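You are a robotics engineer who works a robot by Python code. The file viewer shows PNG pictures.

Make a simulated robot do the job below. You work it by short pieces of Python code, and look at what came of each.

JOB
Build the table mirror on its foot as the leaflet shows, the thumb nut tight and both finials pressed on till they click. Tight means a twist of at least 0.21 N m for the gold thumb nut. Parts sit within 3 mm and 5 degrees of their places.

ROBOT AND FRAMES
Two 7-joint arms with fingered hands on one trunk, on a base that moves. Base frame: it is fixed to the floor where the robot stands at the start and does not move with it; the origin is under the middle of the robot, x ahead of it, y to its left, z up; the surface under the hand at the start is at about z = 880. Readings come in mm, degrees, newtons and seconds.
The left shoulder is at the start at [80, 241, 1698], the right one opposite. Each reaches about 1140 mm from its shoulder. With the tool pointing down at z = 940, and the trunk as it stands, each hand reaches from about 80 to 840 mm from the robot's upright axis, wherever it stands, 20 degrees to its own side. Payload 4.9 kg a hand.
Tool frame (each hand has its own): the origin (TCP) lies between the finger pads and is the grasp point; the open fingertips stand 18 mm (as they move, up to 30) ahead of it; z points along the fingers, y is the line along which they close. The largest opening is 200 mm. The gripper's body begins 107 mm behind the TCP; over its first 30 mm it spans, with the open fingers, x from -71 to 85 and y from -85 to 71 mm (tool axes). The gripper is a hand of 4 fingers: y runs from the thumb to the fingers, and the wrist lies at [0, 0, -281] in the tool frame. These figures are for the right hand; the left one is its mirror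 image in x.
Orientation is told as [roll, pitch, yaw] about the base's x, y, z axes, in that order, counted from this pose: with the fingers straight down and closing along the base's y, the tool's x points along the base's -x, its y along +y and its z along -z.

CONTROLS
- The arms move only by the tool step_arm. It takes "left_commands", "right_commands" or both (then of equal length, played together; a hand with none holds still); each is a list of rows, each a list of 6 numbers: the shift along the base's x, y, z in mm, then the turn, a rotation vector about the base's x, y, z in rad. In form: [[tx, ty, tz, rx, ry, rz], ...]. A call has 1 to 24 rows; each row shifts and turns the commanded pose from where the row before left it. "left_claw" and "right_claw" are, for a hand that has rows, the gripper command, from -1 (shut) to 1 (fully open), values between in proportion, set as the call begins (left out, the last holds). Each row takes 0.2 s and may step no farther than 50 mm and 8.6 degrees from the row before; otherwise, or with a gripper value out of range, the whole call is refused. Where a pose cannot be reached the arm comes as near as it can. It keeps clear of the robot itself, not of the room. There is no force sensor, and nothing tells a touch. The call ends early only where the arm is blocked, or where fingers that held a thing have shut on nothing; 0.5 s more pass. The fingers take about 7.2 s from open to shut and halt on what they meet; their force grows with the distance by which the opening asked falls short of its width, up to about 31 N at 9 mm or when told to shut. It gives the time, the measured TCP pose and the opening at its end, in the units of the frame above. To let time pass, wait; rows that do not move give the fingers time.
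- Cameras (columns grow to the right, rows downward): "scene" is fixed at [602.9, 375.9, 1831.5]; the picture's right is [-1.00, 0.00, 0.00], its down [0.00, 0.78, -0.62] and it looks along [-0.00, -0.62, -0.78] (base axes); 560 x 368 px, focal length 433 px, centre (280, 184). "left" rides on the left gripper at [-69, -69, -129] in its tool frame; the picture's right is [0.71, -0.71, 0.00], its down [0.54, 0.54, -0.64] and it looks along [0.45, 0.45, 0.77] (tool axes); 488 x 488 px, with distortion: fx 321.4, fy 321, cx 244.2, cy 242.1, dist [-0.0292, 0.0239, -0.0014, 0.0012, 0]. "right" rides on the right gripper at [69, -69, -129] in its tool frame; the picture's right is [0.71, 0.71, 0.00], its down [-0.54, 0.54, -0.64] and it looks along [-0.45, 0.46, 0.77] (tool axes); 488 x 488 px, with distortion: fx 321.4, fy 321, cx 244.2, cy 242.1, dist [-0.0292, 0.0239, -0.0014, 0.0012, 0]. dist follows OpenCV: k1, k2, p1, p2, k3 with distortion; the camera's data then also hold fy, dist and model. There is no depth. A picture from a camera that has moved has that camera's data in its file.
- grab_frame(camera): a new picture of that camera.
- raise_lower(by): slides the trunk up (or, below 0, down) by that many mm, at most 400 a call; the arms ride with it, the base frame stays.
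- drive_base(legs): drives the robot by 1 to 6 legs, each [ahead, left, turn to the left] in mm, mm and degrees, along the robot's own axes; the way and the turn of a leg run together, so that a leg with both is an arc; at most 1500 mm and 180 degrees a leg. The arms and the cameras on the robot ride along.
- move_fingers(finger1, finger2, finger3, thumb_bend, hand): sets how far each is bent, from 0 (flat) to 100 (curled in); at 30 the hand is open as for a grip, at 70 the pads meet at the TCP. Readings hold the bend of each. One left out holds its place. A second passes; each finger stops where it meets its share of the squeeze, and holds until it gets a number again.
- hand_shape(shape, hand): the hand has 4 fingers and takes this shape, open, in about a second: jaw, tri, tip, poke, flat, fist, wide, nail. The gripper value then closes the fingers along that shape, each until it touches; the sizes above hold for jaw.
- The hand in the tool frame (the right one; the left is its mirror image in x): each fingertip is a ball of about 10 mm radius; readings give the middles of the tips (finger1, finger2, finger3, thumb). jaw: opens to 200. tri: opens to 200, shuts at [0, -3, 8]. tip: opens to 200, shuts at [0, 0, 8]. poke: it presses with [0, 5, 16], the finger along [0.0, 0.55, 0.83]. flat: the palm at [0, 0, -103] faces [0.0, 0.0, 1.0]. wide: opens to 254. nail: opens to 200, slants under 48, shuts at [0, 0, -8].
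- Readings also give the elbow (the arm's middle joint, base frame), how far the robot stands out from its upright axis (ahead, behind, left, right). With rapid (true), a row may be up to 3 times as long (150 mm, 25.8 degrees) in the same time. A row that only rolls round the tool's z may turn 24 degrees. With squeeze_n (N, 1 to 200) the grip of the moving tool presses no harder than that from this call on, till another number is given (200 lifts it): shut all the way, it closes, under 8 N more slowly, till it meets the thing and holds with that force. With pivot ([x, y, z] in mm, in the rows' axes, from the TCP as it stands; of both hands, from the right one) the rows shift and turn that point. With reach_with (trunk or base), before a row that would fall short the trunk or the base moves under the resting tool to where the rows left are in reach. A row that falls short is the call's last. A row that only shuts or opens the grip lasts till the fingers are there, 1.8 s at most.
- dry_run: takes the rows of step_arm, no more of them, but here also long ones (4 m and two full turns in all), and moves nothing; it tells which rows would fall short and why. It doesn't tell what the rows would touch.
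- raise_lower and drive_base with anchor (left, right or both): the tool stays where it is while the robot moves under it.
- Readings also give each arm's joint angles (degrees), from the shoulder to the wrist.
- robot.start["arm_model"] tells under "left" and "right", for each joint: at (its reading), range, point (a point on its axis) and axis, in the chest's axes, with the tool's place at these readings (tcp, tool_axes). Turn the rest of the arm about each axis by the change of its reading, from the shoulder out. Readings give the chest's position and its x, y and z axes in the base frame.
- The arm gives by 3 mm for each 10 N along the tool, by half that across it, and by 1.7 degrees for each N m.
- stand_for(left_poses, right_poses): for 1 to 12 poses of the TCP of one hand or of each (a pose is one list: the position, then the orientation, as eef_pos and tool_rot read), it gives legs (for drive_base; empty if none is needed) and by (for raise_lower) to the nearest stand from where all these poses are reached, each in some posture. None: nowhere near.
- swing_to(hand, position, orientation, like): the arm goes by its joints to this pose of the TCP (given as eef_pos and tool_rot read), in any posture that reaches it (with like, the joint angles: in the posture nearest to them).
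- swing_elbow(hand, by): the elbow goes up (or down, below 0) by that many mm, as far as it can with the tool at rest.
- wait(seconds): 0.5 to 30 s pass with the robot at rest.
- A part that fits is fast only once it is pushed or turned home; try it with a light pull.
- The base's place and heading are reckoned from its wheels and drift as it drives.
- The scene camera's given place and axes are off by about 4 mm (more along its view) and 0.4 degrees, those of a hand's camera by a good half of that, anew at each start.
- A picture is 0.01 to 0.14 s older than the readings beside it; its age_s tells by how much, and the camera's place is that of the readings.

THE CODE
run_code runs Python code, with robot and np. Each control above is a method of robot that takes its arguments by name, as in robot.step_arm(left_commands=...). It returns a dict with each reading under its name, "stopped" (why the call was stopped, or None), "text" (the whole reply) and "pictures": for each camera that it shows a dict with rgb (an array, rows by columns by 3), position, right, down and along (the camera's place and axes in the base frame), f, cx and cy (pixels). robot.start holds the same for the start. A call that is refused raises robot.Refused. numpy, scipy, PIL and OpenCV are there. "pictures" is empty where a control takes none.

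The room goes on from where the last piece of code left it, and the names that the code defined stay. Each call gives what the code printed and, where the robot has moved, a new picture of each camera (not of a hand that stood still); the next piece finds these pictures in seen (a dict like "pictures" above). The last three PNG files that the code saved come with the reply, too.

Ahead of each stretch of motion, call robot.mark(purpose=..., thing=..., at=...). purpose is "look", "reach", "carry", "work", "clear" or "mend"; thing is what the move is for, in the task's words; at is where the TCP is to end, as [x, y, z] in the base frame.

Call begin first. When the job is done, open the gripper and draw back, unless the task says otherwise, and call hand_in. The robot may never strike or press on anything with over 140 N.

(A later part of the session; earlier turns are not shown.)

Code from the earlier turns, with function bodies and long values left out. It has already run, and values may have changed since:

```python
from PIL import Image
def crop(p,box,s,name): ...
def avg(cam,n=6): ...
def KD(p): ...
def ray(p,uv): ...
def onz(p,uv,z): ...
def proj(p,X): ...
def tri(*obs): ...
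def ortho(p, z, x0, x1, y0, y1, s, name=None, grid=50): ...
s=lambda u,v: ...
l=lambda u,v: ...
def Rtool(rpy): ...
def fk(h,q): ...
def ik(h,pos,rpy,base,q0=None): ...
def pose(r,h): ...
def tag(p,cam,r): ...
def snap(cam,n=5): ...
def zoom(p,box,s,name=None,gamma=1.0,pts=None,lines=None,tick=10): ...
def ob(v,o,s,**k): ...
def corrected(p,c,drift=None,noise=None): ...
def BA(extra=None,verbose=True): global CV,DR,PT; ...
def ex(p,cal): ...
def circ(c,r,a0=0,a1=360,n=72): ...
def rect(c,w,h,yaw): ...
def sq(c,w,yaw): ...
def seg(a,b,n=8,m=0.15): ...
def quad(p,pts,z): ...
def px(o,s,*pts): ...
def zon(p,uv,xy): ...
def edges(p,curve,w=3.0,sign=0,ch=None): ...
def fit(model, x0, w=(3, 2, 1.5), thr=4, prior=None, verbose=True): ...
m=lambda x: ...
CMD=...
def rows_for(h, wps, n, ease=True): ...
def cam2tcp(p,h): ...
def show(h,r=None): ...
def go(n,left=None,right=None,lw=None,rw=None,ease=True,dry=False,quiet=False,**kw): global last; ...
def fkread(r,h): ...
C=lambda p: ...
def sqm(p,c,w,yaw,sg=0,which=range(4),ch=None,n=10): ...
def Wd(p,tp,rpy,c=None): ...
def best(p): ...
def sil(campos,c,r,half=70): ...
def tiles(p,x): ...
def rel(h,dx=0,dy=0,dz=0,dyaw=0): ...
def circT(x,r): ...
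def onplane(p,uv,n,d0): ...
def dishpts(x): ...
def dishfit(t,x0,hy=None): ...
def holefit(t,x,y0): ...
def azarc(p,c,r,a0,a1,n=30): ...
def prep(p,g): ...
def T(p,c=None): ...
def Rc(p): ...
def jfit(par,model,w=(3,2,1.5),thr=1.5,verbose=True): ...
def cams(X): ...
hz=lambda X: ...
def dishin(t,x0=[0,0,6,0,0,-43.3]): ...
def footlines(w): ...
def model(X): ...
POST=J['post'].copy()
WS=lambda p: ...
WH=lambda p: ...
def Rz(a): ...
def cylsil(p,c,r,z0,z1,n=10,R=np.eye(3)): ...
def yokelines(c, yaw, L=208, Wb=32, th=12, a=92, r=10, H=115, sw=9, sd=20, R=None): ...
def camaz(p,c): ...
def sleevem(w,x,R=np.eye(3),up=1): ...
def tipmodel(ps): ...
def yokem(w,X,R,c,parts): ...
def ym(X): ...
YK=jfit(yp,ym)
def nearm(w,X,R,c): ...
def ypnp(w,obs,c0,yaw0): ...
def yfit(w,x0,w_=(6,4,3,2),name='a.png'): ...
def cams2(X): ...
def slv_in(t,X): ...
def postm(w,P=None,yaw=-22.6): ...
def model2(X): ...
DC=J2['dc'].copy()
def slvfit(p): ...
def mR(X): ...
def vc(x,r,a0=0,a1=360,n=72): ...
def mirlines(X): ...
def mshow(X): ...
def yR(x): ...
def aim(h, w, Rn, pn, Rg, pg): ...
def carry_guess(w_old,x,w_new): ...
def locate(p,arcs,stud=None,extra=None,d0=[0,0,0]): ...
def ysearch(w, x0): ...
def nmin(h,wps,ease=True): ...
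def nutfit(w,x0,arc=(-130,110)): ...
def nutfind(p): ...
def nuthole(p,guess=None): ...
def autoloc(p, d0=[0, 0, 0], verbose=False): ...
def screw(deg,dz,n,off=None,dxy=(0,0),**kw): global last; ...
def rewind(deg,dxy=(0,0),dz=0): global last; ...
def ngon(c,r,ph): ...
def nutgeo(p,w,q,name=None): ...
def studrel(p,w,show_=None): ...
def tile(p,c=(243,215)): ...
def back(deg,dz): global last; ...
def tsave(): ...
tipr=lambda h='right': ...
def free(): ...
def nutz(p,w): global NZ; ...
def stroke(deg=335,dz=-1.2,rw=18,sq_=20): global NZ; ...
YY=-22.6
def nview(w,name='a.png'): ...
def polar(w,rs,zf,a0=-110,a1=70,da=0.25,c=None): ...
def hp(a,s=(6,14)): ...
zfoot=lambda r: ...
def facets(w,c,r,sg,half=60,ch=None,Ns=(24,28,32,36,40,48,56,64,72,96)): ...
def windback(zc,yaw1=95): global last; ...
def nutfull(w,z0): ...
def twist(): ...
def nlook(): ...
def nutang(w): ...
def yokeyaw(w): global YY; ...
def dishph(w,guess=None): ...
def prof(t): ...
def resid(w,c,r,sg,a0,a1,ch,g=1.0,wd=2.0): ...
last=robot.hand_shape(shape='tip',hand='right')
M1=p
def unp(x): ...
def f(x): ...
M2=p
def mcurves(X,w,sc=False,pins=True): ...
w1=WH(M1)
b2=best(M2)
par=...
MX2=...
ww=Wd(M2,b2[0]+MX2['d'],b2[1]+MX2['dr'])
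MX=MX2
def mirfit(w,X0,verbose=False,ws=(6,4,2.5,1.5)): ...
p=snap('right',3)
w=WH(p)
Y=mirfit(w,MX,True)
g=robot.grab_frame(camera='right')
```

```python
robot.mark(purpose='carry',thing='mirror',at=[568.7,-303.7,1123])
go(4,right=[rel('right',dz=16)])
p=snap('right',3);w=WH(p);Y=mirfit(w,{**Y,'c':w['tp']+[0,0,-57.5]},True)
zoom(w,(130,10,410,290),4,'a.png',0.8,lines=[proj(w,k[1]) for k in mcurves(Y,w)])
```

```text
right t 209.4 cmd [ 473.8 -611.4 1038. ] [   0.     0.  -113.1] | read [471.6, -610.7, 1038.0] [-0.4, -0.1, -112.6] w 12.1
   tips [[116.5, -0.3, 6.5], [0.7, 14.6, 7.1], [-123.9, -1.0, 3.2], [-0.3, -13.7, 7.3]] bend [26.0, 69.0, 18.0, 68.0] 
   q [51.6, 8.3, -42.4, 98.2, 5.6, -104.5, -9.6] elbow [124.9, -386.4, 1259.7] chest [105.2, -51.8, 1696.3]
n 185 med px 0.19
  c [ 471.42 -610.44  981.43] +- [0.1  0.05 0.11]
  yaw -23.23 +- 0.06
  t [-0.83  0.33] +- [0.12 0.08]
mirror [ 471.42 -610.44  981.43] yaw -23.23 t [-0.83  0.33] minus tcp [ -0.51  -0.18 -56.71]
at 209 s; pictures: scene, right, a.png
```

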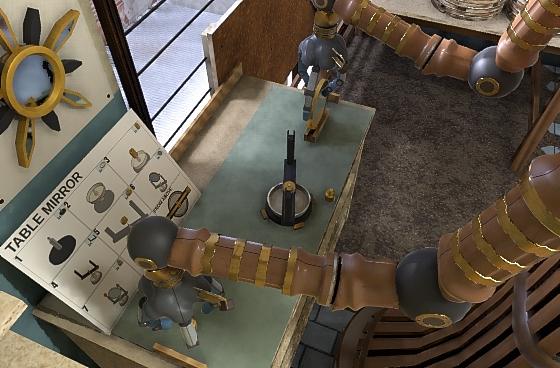

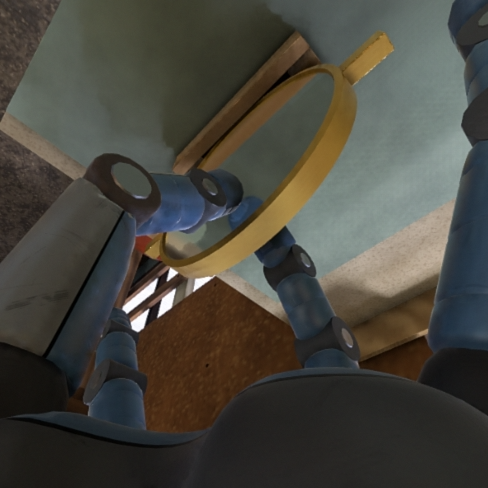

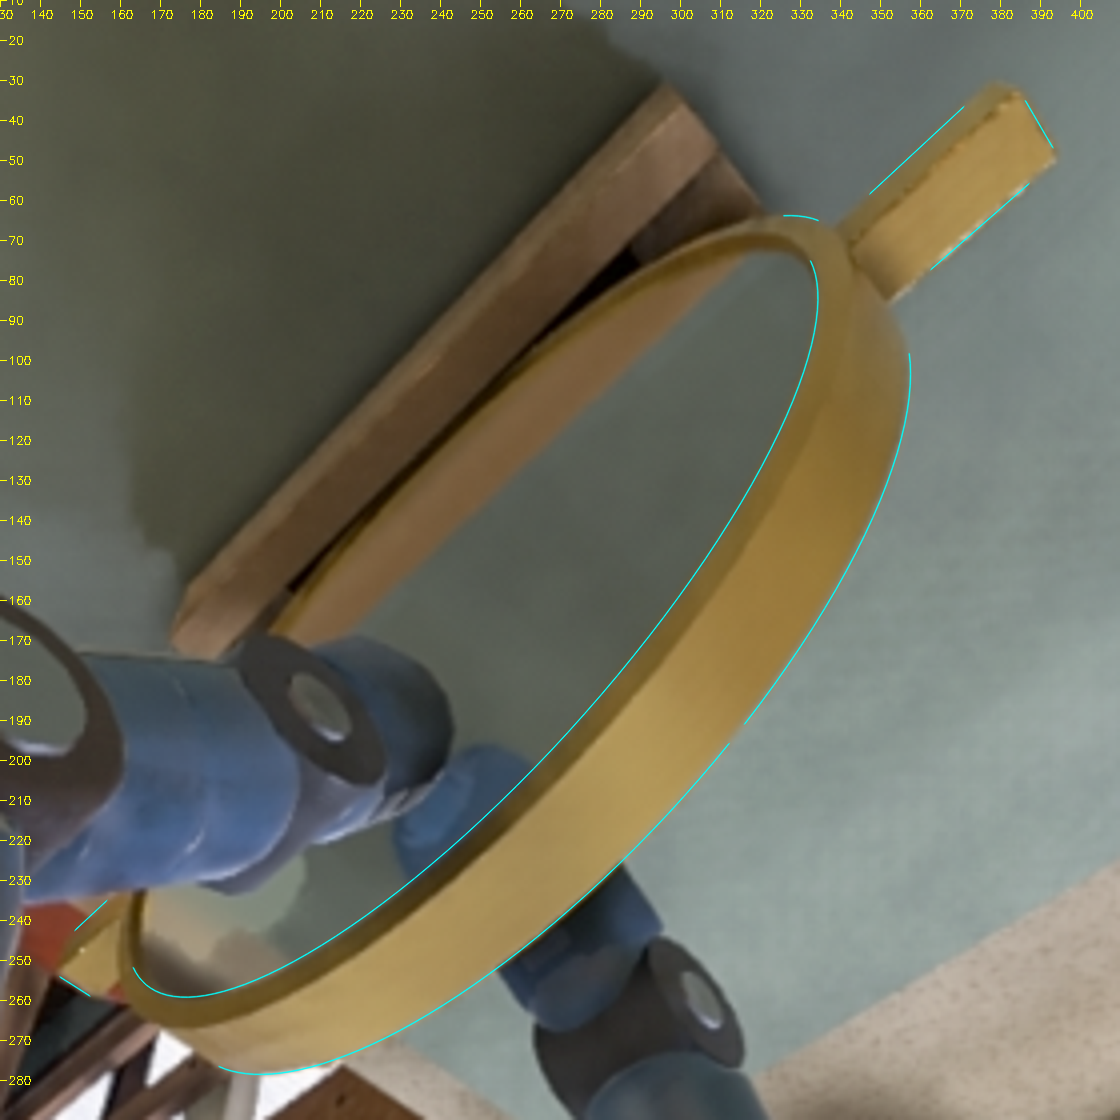

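```python
am=robot.start['arm_model']['right'];print(am.keys() if isinstance(am,dict) else type(am))
try: print([j['range'] for j in am['joints']])
except Exception as e: print(am)
wp=[[473.8,-611.4,1080,-113.1],[490,-530,1190,-106],[530,-385,1228,-96],[570.5,-305,1205,-93.3],[570.8,-304.3,1152,-93.3]]
go(24,right=wp,dry=True)
rows,_=rows_for('right',wp,24);print(np.round(CMD['right'][0]+np.cumsum(np.array(rows)[:,:3],0)))
print(YK)
```

```text
dict_keys(['at', 'range', 'point', 'axis', 'slides', 'tcp', 'tool_axes'])
{'at': [77.97, 26.29, -54.99, 101.8, 23.69, -115.46, -105.25], 'range': [[-107.0, 107.0], [-66.0, 124.0], [-147.0, 147.0], [2.0, 147.0], [-164.0, 164.0], [-115.0, 115.0], [-172.0, 172.0]], 'point': [[73.4, -237.5, 111.2], [73.8, -237.7, 0.9], [86.6, -296.0, -119.3], [154.1, -445.9, -388.9], [280.4, -497.5, -365.4], [524.2, -563.8, -243.1], [524.6, -564.0, -313.1]], 'axis': [[0.0037, -0.0019, -1.0], [-0.978, -0.2084, -0.0032], [0.0956, -0.4349, -0.8954], [-0.4094, -0.8371, 0.3628], [0.8686, -0.236, 0.4357], [-0.2628, -0.9649, 0.0013], [0.0059, -0.003, -1.0]], 'slides': [False, False, False, False, False, False, False], 'tcp': [525.9, -564.6, -523.8], 'tool_axes': [[-1.0, -0.0003, -0.0059], [-0.0002, 1.0, -0.003], [0.0059, -0.003, -1.0]]}
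every row is in reach
right fingertips at the last pose, as now bent (base frame): [[574.0, -187.0, 1146.0], [582.0, -304.0, 1145.0], [562.0, -427.0, 1149.0], [554.0, -303.0, 1145.0]]
[[ 474. -611. 1050.]
 [ 474. -611. 1064.]
 [ 474. -611. 1079.]
 [ 474. -610. 1095.]
 [ 475. -603. 1113.]
 [ 477. -592. 1132.]
 [ 480. -577. 1152.]
 [ 484. -559. 1169.]
 [ 488. -540. 1184.]
 [ 492. -522. 1194.]
 [ 497. -501. 1203.]
 [ 502. -478. 1211.]
 [ 509. -453. 1218.]
 [ 516. -429. 1224.]
 [ 523. -405. 1227.]
 [ 531. -383. 1228.]
 [ 542. -358. 1226.]
 [ 555. -334. 1221.]
 [ 565. -315. 1215.]
 [ 570. -306. 1207.]
 [ 571. -305. 1197.]
 [ 571. -304. 1182.]
 [ 571. -304. 1166.]
 [ 571. -304. 1152.]]
{'c': array([649.64,  32.68, 902.46]), 'yaw': np.float64(-24.498814211568426), 'a': 91.3, 'H': 112.8, 'sw': np.float64(10.77505234299471), 'sd': np.float64(18.065374587046897), 'wb': np.float64(32.5112033689159), 'L': np.float64(207.75743317167482), 'r': np.float64(9.954944306980027), 'd': array([-0.17,  0.39,  0.05])}
at 209 s; pictures: scene
```

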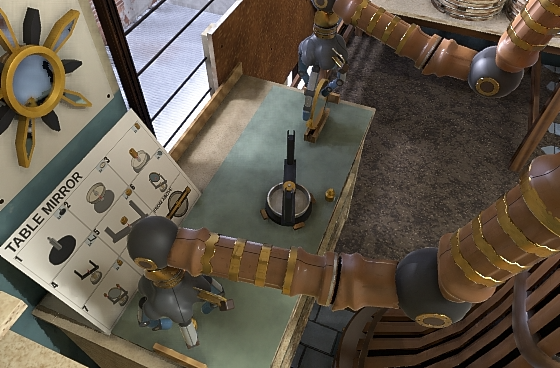

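```python
last=robot.raise_lower(by=100,anchor='left');print(last['stopped']);show('right');show('left')
CMD['right'][0]=CMD['right'][0]+[0,0,100]
wp=[[488,-480,1180,-104],[520,-345,1190,-95],[560,-305,1178,-93.3],[570.8,-304.3,1152,-93.3]]
rows,_=rows_for('right',wp,20);rows=np.array(rows);P=CMD['right'][0]+np.cumsum(rows[:,:3],0);yw=CMD['right'][1][2]+np.degrees(np.cumsum(rows[:,5]))
posts=np.array([np.r_[POST,z]+Rz(YY)@[0,s*91.3,0] for s in(1,-1) for z in np.arange(970,1080,3.)])
def mclear(c,yaw):
    q=(posts-c)@Rz(yaw);rr=np.hypot(q[:,1],q[:,2]);return (np.hypot(np.clip(abs(q[:,0])-7,0,None),np.clip(rr-75,0,None))).min()-10
print([round(mclear(P[i]+[0,0,-57],yw[i]+90)) for i in range(len(P))])
```

```text
None
right t 211.4 cmd [ 473.8 -611.4 1038. ] [   0.     0.  -113.1] | read [472.5, -611.3, 1138.0] [-0.4, -0.1, -112.8] w 11.9
   tips [[114.4, 0.0, 7.3], [0.7, 14.6, 7.1], [-123.9, -1.0, 3.2], [-0.3, -13.7, 7.3]] bend [26.0, 69.0, 18.0, 68.0] 
   q [51.5, 8.3, -42.2, 98.1, 5.5, -104.4, -9.6] elbow [124.8, -385.7, 1359.8] chest [106.5, -51.8, 1797.3]
left t 211.4 cmd [788.  24. 975.] [   0.    0. -158.] | read [786.9, 25.4, 974.1] [-0.1, -0.3, -158.2] w 62.1
   tips [[-40.9, -0.4, 8.0], [-0.2, 39.7, 8.7], [40.2, -0.4, 7.6], [-0.5, -39.9, 7.7]] bend [58.0, 58.0, 58.0, 57.0] 
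   q [5.8, 11.0, 7.7, 69.5, -1.4, -80.5, -57.2] elbow [393.4, 103.1, 1365.6] chest [106.5, -51.8, 1797.3]
[140, 129, 116, 102, 88, 73, 60, 49, 43, 43, 44, 42, 39, 34, 26, 17, 15, 14, 10, 7]
at 211 s; pictures: scene, right
```

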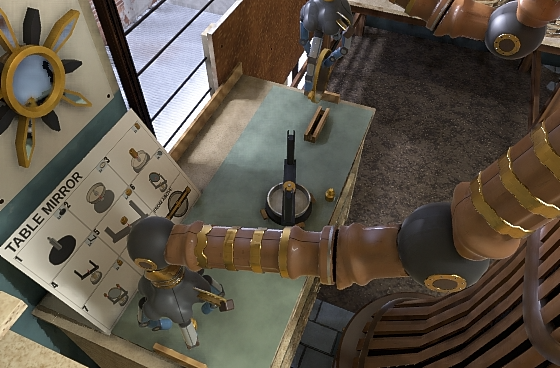

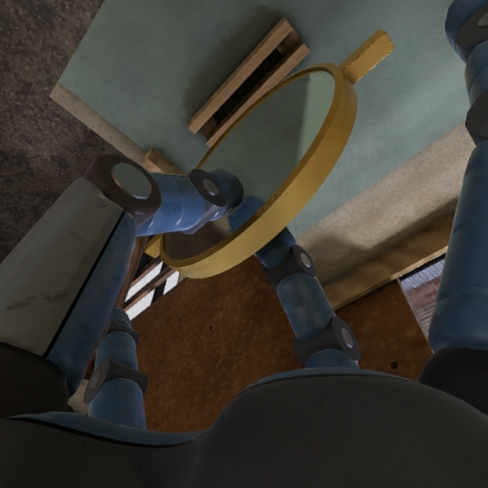

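```python
wp=[[490,-480,1185,-104],[525,-342,1200,-95],[564,-305,1186,-93.4],[570.8,-304.3,1152,-93.4]]
go(20,right=wp)
p=snap('right',5);M3=p;w=WH(p);Y=mirfit(w,{**Y,'c':w['tp']+[0,0,-57],'yaw':best(p)[1][2]+89.5},True)
def ylines(c=None,yaw=None): return yokelines(np.r_[POST,966] if c is None else c,YY if yaw is None else yaw,208,32.3,12,91.3,10,112.8,10.8,18)
zoom(w,(110,0,410,300),4,'a.png',0.7,lines=[proj(w,k) for k in ylines()+[circ(DC,56.18)]]);zoom(w,(110,0,410,300),4,'b.png',0.6)
ps=snap('scene',8);ws=WS(ps);zoom(ws,(255,100,325,230),8,'c.png',0.7)
```

```text
right t 216.5 cmd [ 570.8 -304.3 1152. ] [  0.    0.  -93.4] | read [569.2, -305.4, 1151.1] [-0.2, 0.0, -93.1] w 11.5
   tips [[114.4, 0.0, 7.3], [0.7, 14.6, 7.1], [-123.9, -1.0, 3.2], [-0.3, -13.7, 7.3]] bend [26.0, 69.0, 18.0, 68.0] 
   q [28.7, 9.4, -59.0, 101.3, 8.3, -106.1, 11.2] elbow [158.1, -354.3, 1357.0] chest [105.1, -49.9, 1798.3]
n 188 med px 0.2
  c [ 567.79 -304.51 1094.98] +- [0.12 0.05 0.14]
  yaw -3.97 +- 0.07
  t [0.02 1.67] +- [0.14 0.09]
mirror [ 567.79 -304.51 1094.98] yaw -3.97 t [0.02 1.67] minus tcp [ -1.25   0.05 -56.69]
at 217 s; pictures: scene, right, a.png, b.png, c.png
```

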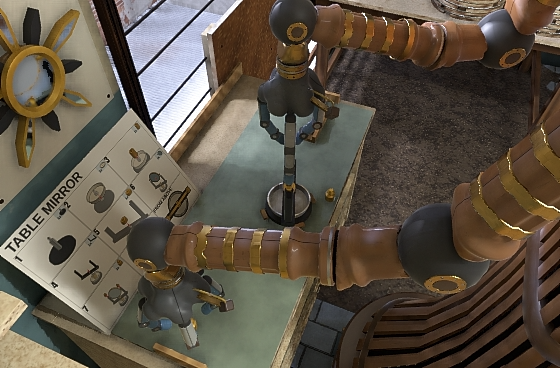

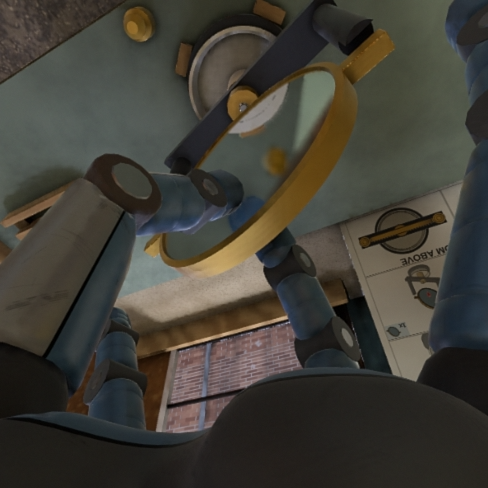

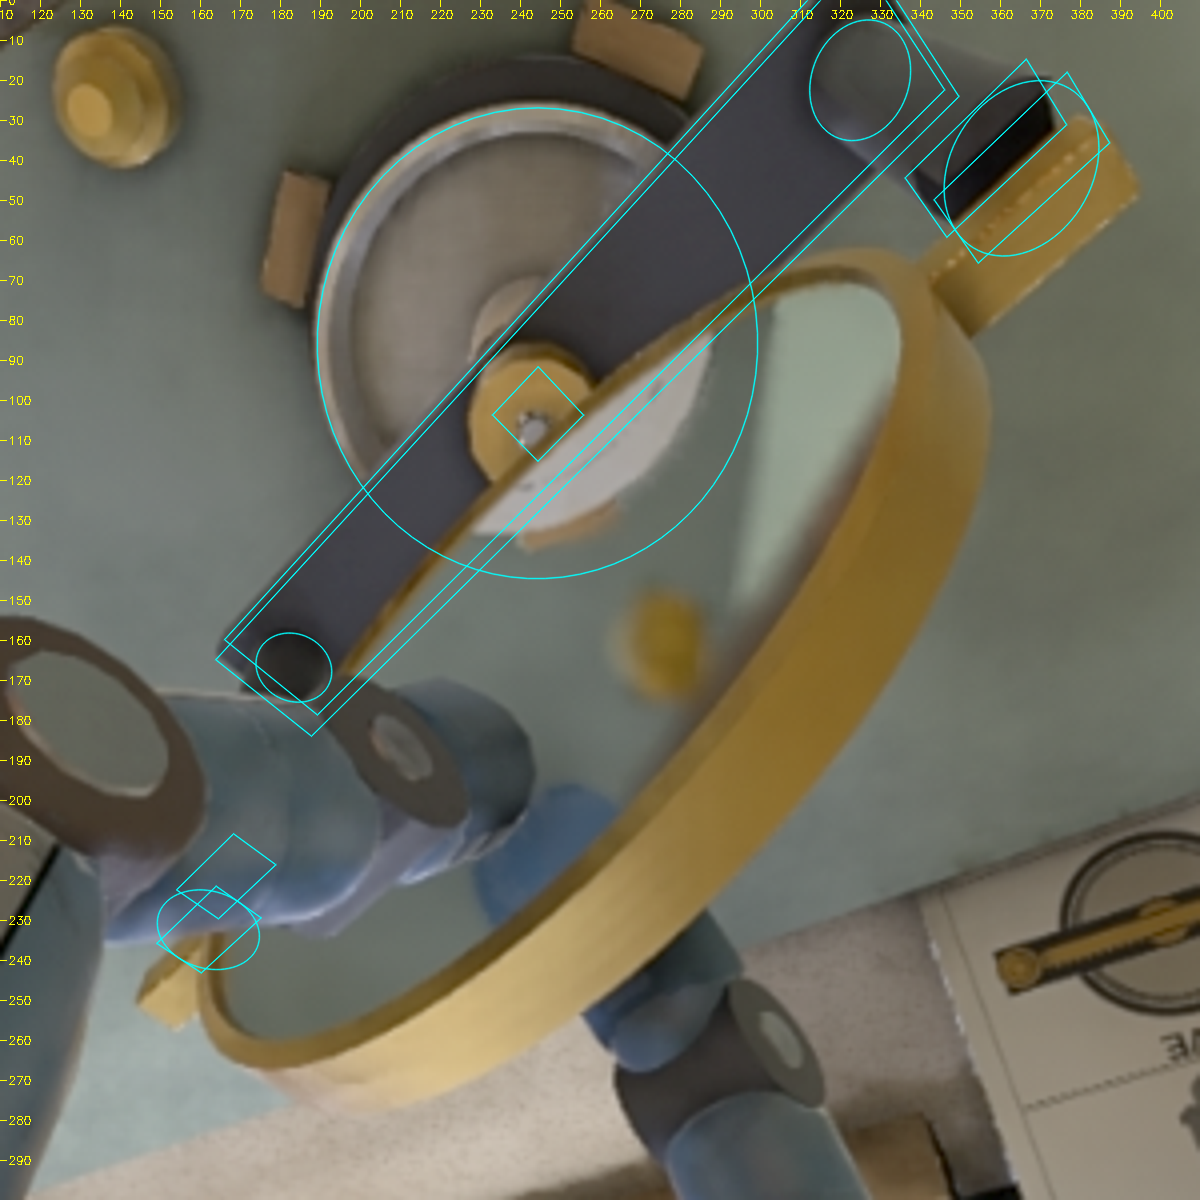

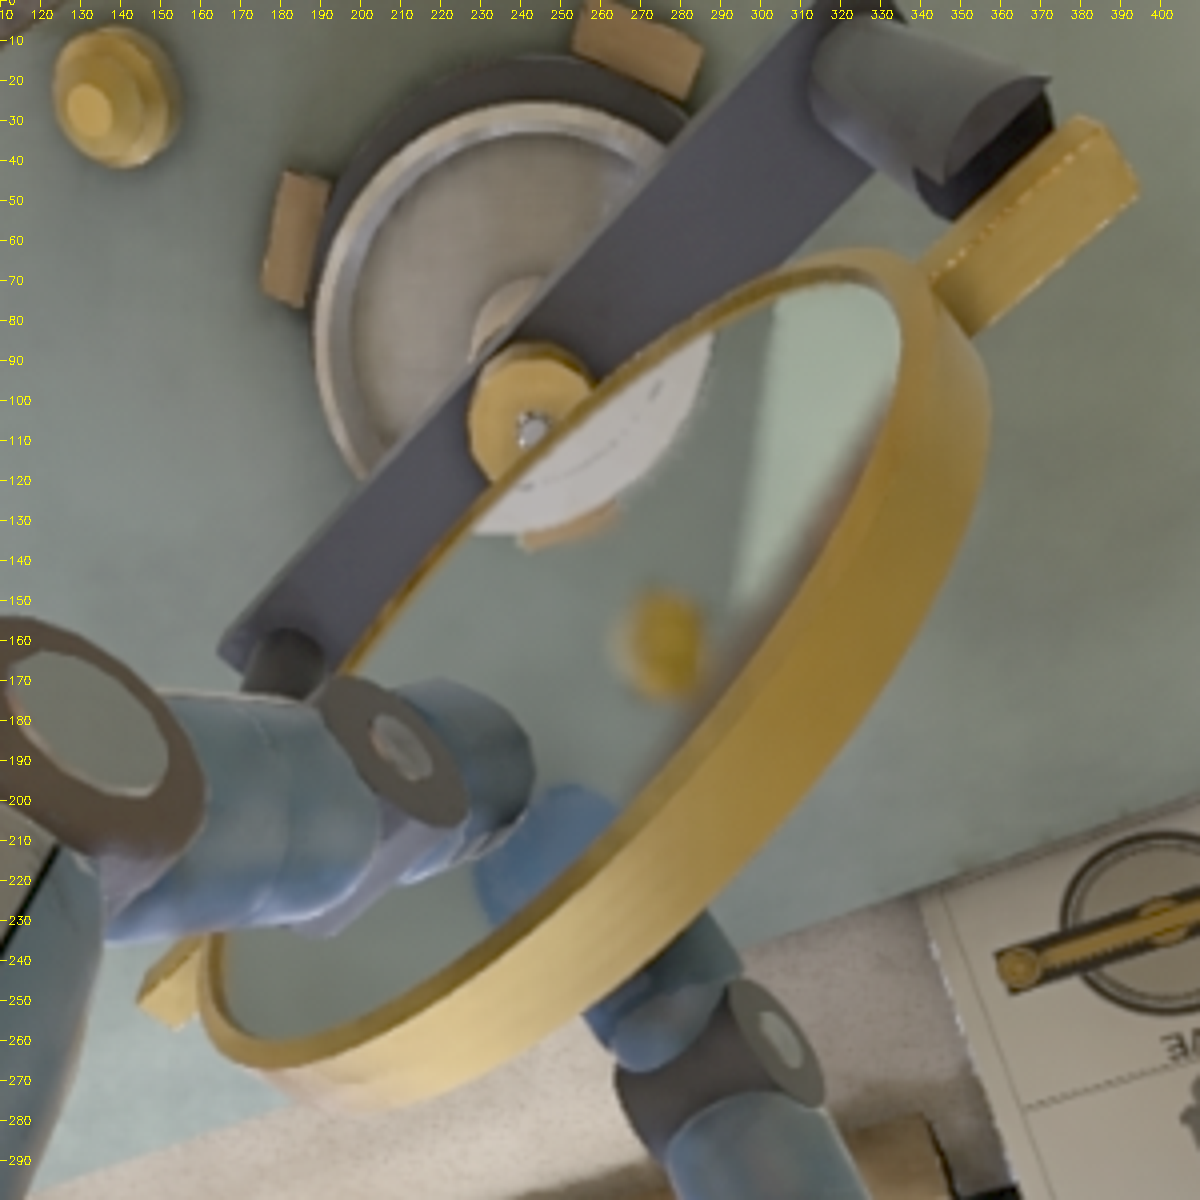

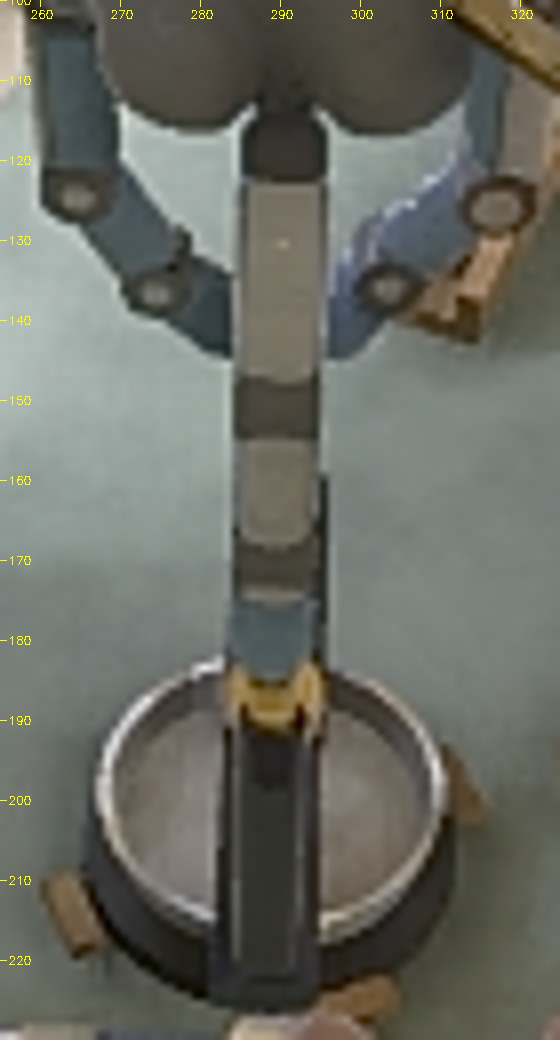

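```python
def ycurves(w,yaw,c=None,slot=True):
    c=np.r_[POST,966] if c is None else c;R=Rz(yaw);Ty=lambda l:np.asarray(l,float)@R.T+c
    M=[(w,circ(c+[0,0,DC[2]-966],56.18,yaw+120,yaw+240,50),1),(w,Ty(seg([-16.15,62,-12],[-16.15,100,-12],14)),0,[-1,2,-1]),(w,Ty(seg([-16.15,-70,-12],[-16.15,-100,-12],12)),0,[0,1,0]),(w,Ty(seg([16.15,60,0],[16.15,82,0],10)),0,[0,1,0])]
    if slot: M+=[(w,Ty(seg([-5.4,85,112.8],[-5.4,98,112.8],12)),0)]
    pc=Ty([0,91.3,0]);v=w['position'][:2]-pc[:2];D=np.linalg.norm(v);a=np.arctan2(v[1],v[0]);b=np.arccos(10/D)
    for s in(1,-1):
        q=pc+10*np.array([np.cos(a+s*b),np.sin(a+s*b),0]);M.append((w,seg(q+[0,0,45],q+[0,0,85],10),0,[-1,2,-1] if s<0 else [0,1,0]))
    return M
def both(p,Y0,name='a.png',box=(130,0,410,290),slot=True):
    b=best(p)
    par=dict(d=([0,0,0],.9),r=([0,0,0],.08),yy=(-3.1,.2))
    Z=jfit(par,lambda X:(ycurves(Wd(p,b[0]+X['d'],b[1]+X['r']),X['yy'],slot=slot),[]),w=(3,2,1.5),thr=2)
    w=Wd(p,b[0]+Z['d'],b[1]+Z['r']);Y=mirfit(w,{**Y0,'c':w['tp']+OFFM,'yaw':b[1][2]+89.3},ws=(4,2.5,1.5))
    R=Rz(Z['yy']);print('hand',w['tp'],'minus cmd',w['tp']-CMD['right'][0],'dyaw',round(Y['yaw']-Z['yy'],2))
    for s in(1,-1): print(' pin',s,'minus slot (across, along, pin bottom above post top)',((Y['c']+mR(Y)@[0,s*91.3,-4.8]-np.r_[POST,1078.8])@R-[0,s*91.3,0]).round(2))
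    zoom(w,box,4,name,0.6,lines=[proj(w,k[1]) for k in ycurves(w,Z['yy'],slot=slot)+mcurves(Y,w)]);return w,Y
OFFM=np.array([-1,0,-57.])
w,Y=both(M3,Y);WM3=w
```

```text
n 83 med px 0.07
  d [ 0.99 -0.34  0.3 ] +- [0.28 0.18 0.37]
  r [0.02 0.05 0.03] +- [0.07 0.06 0.07]
  yy -3.28 +- 0.09
mirror [ 568.75 -304.8  1095.29] yaw -3.97 t [0.09 1.69] minus tcp [ -1.28   0.1  -56.68]
hand [ 570.03 -304.89 1151.98] minus cmd [-0.77 -0.59 -0.02] dyaw -0.68
 pin 1 minus slot (across, along, pin bottom above post top) [ 1.1  -1.12 11.83]
 pin -1 minus slot (across, along, pin bottom above post top) [-1.08 -1.11 11.56]
at 217 s; pictures: a.png
```

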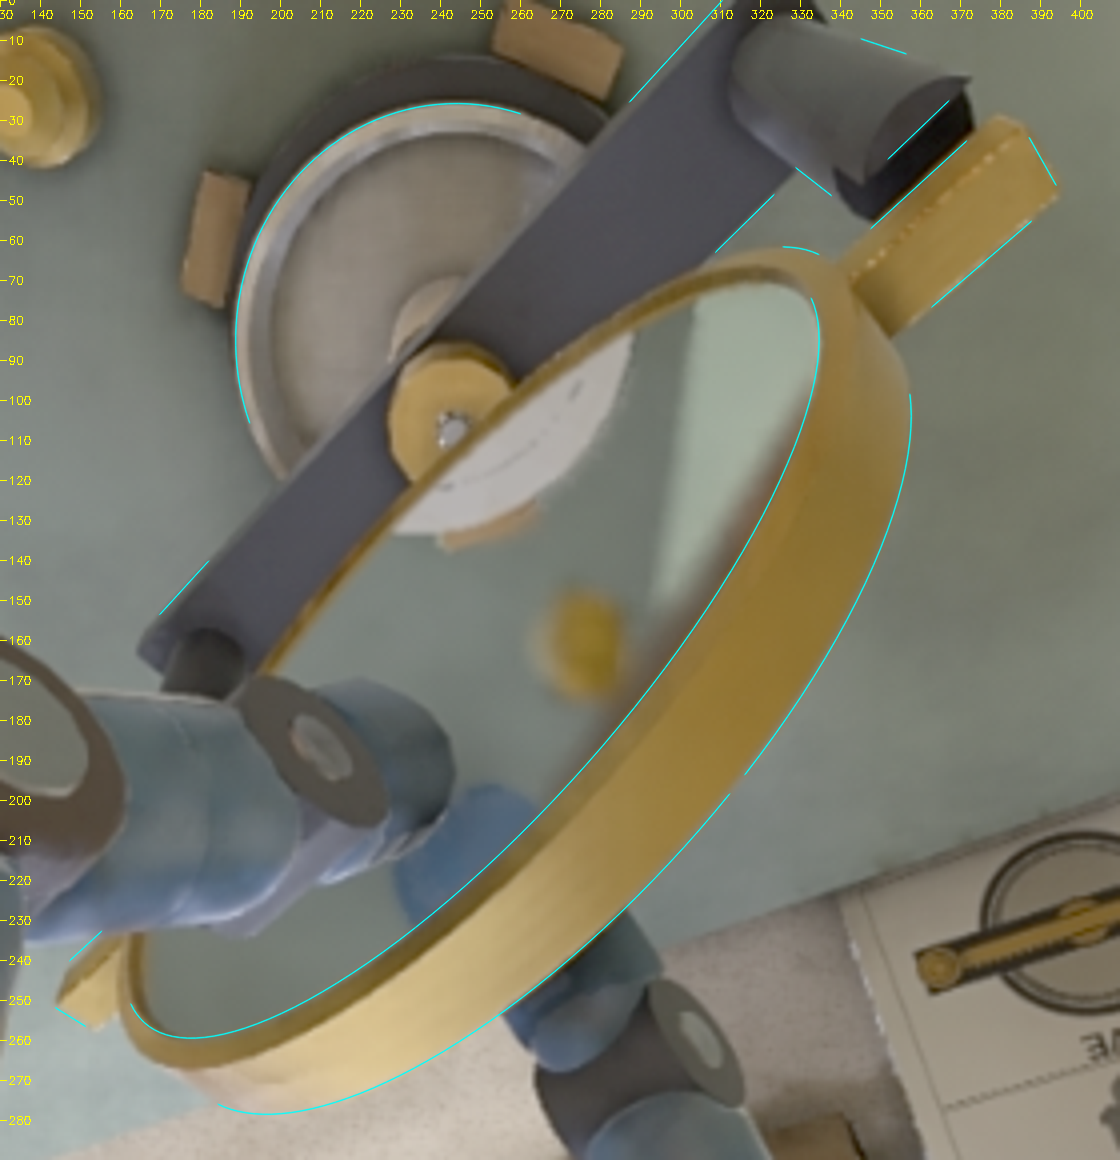

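```python
go(5,right=[rel('right',-.2,1.1,-7,.55),rel('right',-.2,1.1,-15,.55)])
p=snap('right',5);M4=p;w,Y=both(p,Y);zoom(w,(300,10,410,110),9,'b.png',0.6)
```

```text
right t 217.9 cmd [ 570.6 -303.2 1137. ] [  0.     0.   -92.85] | read [567.6, -303.4, 1136.0] [-0.2, -0.1, -92.6] w 11.5
   tips [[114.4, 0.0, 7.3], [0.7, 14.6, 7.1], [-123.9, -1.0, 3.2], [-0.3, -13.7, 7.3]] bend [26.0, 69.0, 18.0, 68.0] 
   q [28.8, 8.8, -59.0, 99.7, 7.7, -104.2, 10.3] elbow [154.3, -352.2, 1361.5] chest [105.0, -49.8, 1798.3]
n 98 med px 0.1
  d [ 0.62 -0.28 -2.02] +- [0.21 0.14 0.38]
  r [ 0.17 -0.04  0.08] +- [0.06 0.06 0.07]
  yy -3.6 +- 0.09
mirror [ 568.51 -302.98 1077.36] yaw -2.8 t [-0.23  0.48] minus tcp [  0.12  -0.01 -56.92]
hand [ 568.4  -302.97 1134.28] minus cmd [-2.2   0.23 -2.72] dyaw 0.8
 pin 1 minus slot (across, along, pin bottom above post top) [-1.5   0.65 -6.62]
 pin -1 minus slot (across, along, pin bottom above post top) [ 1.04  0.67 -5.87]
at 218 s; pictures: scene, right, a.png, b.png
```

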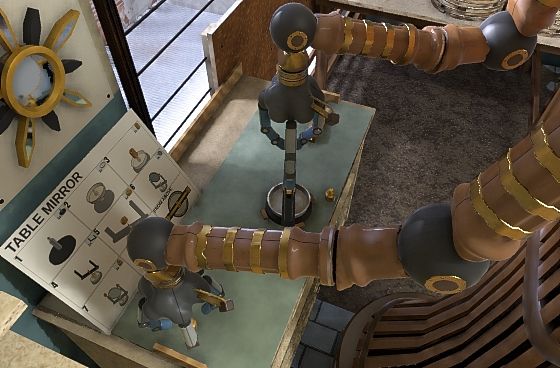

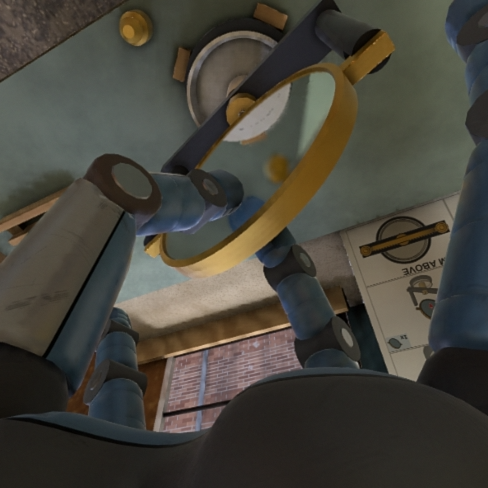

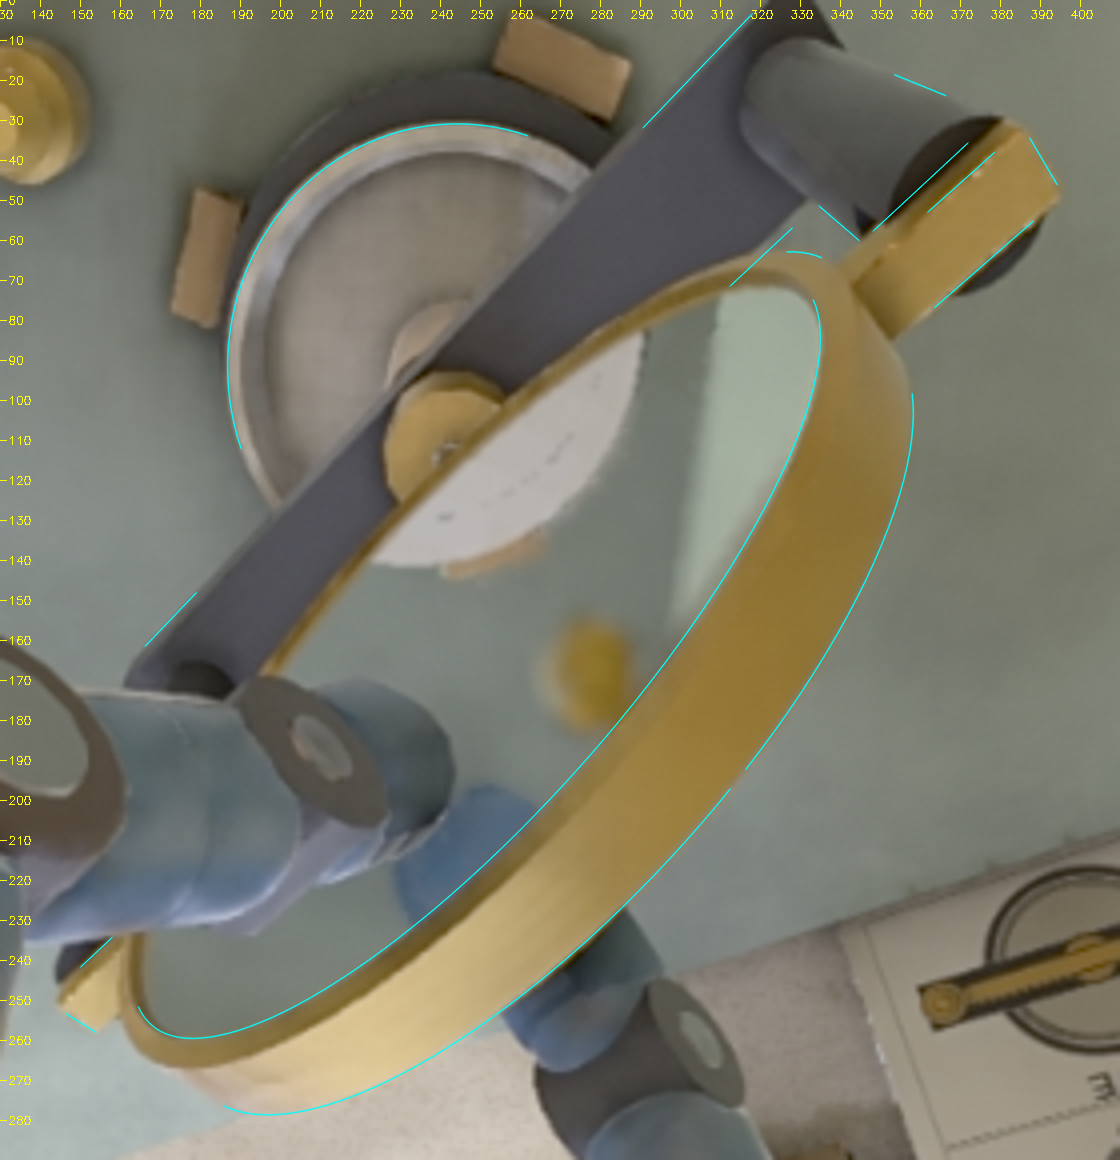

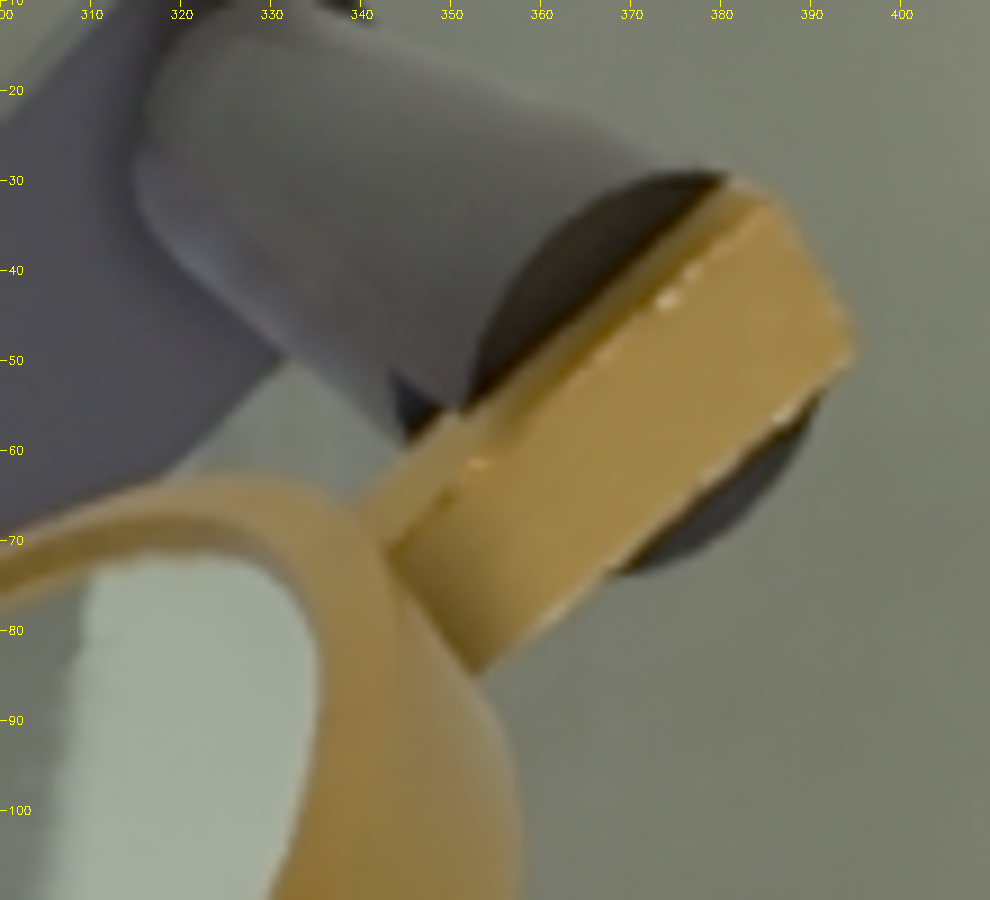

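```python
go(5,right=[rel('right',.3,-.5,-14.6)])
p=snap('right',5);M5=p;w,Y=both(p,Y,slot=False);zoom(w,(300,10,410,110),9,'b.png',0.6);zoom(w,(120,210,200,290),9,'c.png',0.6)
```

```text
right t 219.1 cmd [ 570.9 -303.7 1122.4] [  0.     0.   -92.85] | read [567.4, -304.3, 1123.2] [-0.2, -0.1, -92.6] w 11.5
   tips [[114.4, 0.0, 7.3], [0.7, 14.6, 7.1], [-123.9, -1.0, 3.2], [-0.3, -13.7, 7.3]] bend [26.0, 69.0, 18.0, 68.0] 
   q [28.9, 8.4, -58.8, 97.9, 7.3, -102.3, 9.8] elbow [154.4, -345.4, 1359.6] chest [104.9, -49.8, 1798.3]
n 88 med px 0.1
  d [ 1.63 -0.64  0.11] +- [0.24 0.19 0.36]
  r [0.04 0.08 0.  ] +- [0.07 0.06 0.07]
  yy -3.11 +- 0.09
mirror [ 568.13 -304.4  1066.54] yaw -3.29 t [0.26 1.37] minus tcp [ -0.92  -0.09 -56.78]
hand [ 569.05 -304.31 1123.32] minus cmd [-1.85 -0.61  0.92] dyaw -0.18
 pin 1 minus slot (across, along, pin bottom above post top) [ -0.31  -0.74 -16.65]
 pin -1 minus slot (across, along, pin bottom above post top) [ -0.9   -0.74 -17.46]
at 219 s; pictures: scene, right, a.png, b.png, c.png
```

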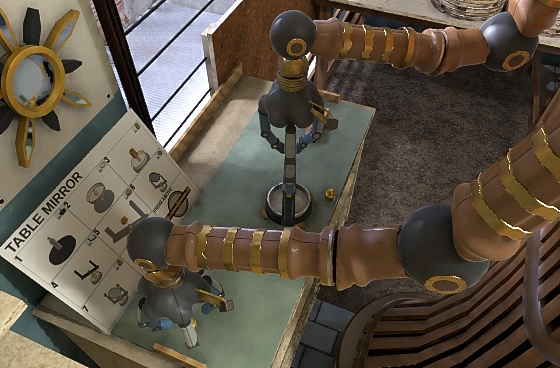

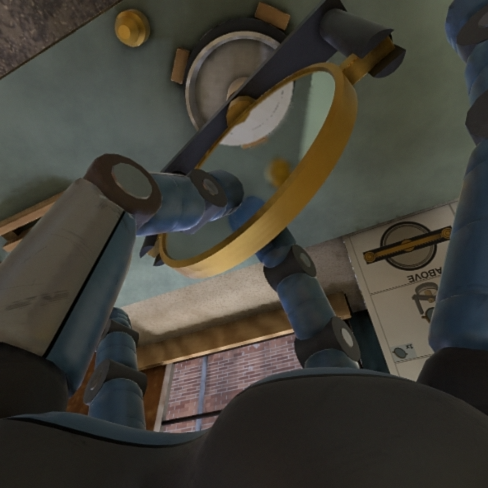

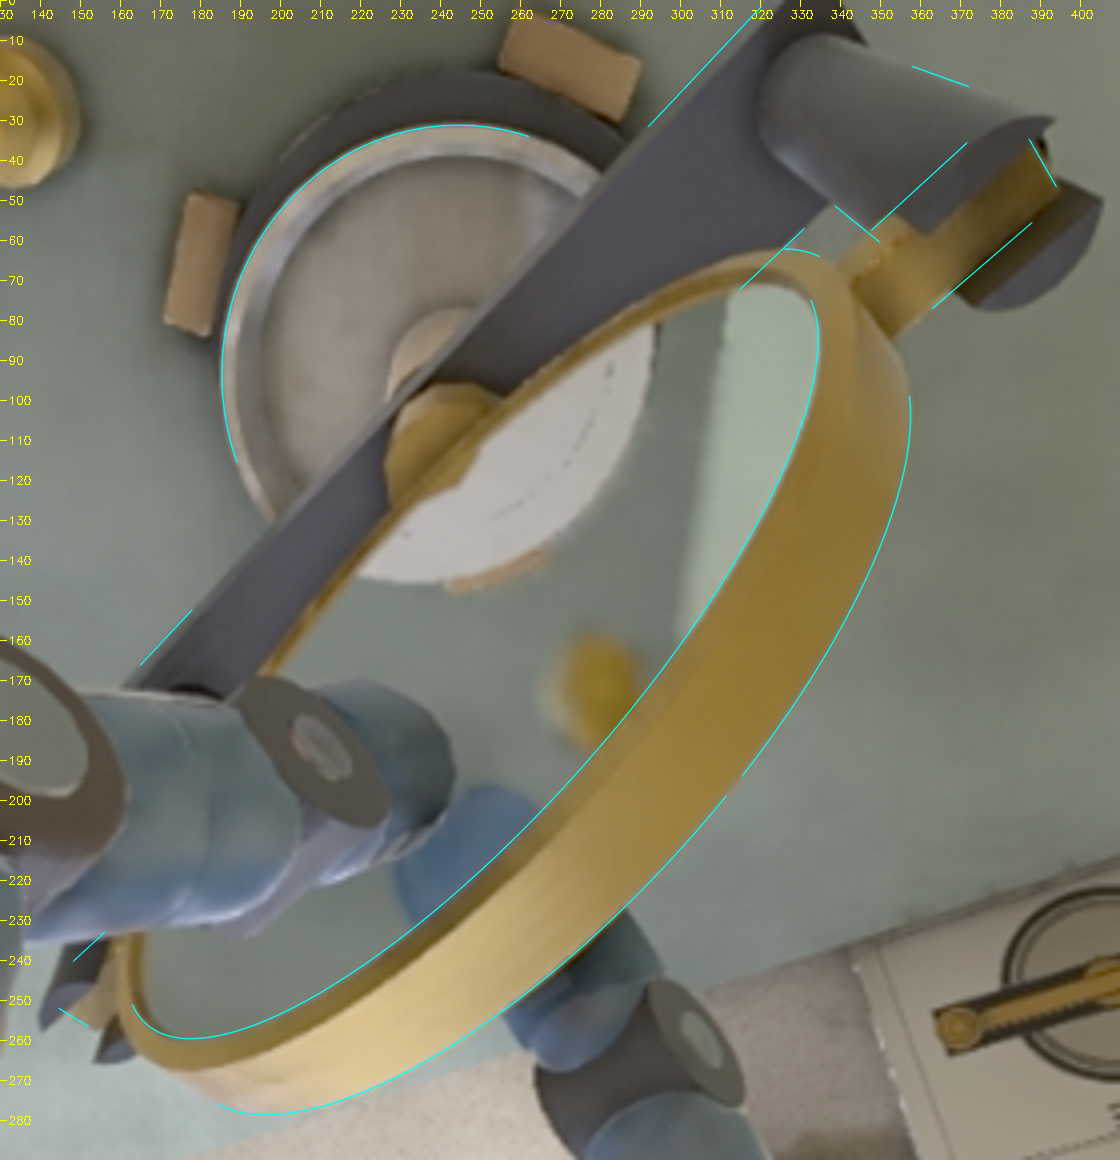

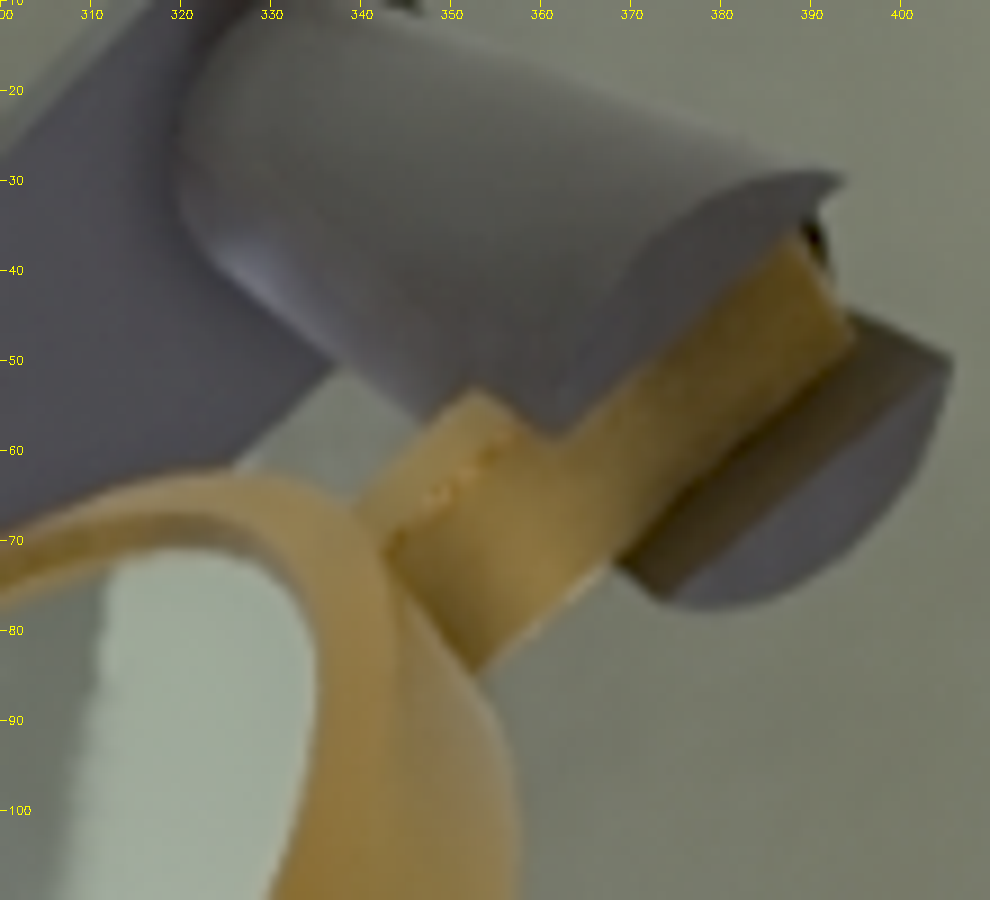

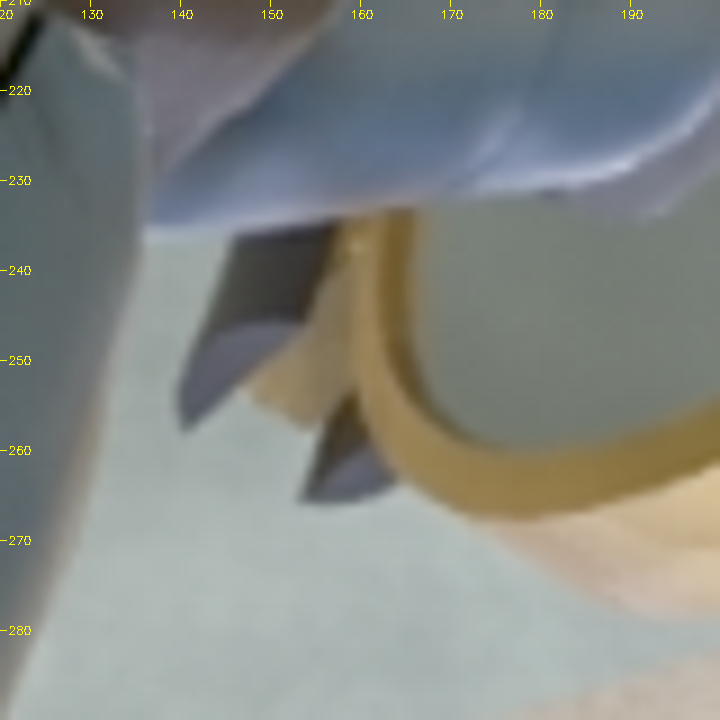

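```python
go(2,right=[rel('right',.4,.7,-2.2)])
p=snap('right',5);M6=p;w,Y=both(p,Y,slot=False)
if abs(Y['c'][2]-1065.6)<1.5 and abs((Y['c'][:2]-POST)[1])<1.5:
    robot.mark(purpose='clear',thing='mirror',at=[570,-303.5,1180])
    go(1,right=[],rw=40)
    p=snap('right',5);M7=p;w,Y=both(p,Y,slot=False)
L=snap('left',8);L30=L;wl=WH(L);u,v=proj(wl,[788,24,905])[0].astype(int);print(u,v,best(L))
zoom(wl,(u-40,v-40,u+40,v+40),10,'b.png',0.7)
ps=snap('scene',8);ws=WS(ps);S2=ps
Image.fromarray(np.hstack([zoom(WM3,(113,0,163,50),14,None,0.7),zoom(ws,(317,182,342,207),28,None,0.7)])).save('c.png')
```

```text
right t 219.7 cmd [ 571.3 -303.  1120.2] [  0.     0.   -92.85] | read [569.0, -302.7, 1122.3] [-0.2, -0.1, -92.5] w 11.5
   tips [[114.4, 0.0, 7.3], [0.7, 14.6, 7.1], [-123.9, -1.0, 3.2], [-0.3, -13.4, 7.0]] bend [26.0, 69.0, 18.0, 68.0] 
   q [28.5, 8.7, -58.9, 97.7, 7.4, -102.2, 10.1] elbow [154.7, -348.6, 1360.2] chest [104.8, -50.1, 1796.4]
n 77 med px 0.09
  d [ 0.46 -0.47 -0.2 ] +- [0.25 0.14 0.42]
  r [-0.    0.06  0.  ] +- [0.07 0.06 0.07]
  yy -3.11 +- 0.09
mirror [ 568.52 -303.26 1065.83] yaw -3.31 t [0.21 1.81] minus tcp [ -1.32  -0.21 -56.61]
hand [ 569.85 -303.05 1122.44] minus cmd [-1.45 -0.05  2.24] dyaw -0.2
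 pin 1 minus slot (across, along, pin bottom above post top) [  0.01   0.42 -17.43]
 pin -1 minus slot (across, along, pin bottom above post top) [ -0.63   0.42 -18.1 ]
right t 221.4 cmd [ 571.3 -303.  1120.2] [  0.     0.   -92.85] | read [567.9, -302.1, 1120.6] [-0.2, -0.1, -92.6] w 39.2
   tips [[145.7, 0.2, -13.1], [0.1, 30.1, 7.7], [-145.3, 0.0, -12.2], [0.4, -30.1, 8.7]] bend [0.0, 62.0, 0.0, 62.0] 
   q [28.4, 8.7, -58.8, 97.4, 7.5, -102.0, 10.2] elbow [159.2, -351.8, 1357.9] chest [105.2, -50.0, 1796.3]
n 67 med px 0.1
  d [ 1.56 -1.43  0.01] +- [0.26 0.15 0.48]
  r [0.03 0.03 0.  ] +- [0.08 0.06 0.08]
  yy -3.12 +- 0.13
mirror [ 568.63 -303.25 1066.  ] yaw -3.33 t [-1.11  0.28] minus tcp [ -2.04  -0.49 -54.87]
hand [ 570.67 -302.76 1120.87] minus cmd [-0.63  0.24  0.67] dyaw -0.2
 pin 1 minus slot (across, along, pin bottom above post top) [  0.24   0.31 -19.37]
 pin -1 minus slot (across, along, pin bottom above post top) [ -0.39   0.34 -15.82]
240 170 (array([786.9 ,  27.12, 974.32]), array([  -0.09,   -0.35, -158.13]))
at 221 s; pictures: scene, right, a.png, b.png, c.png
```

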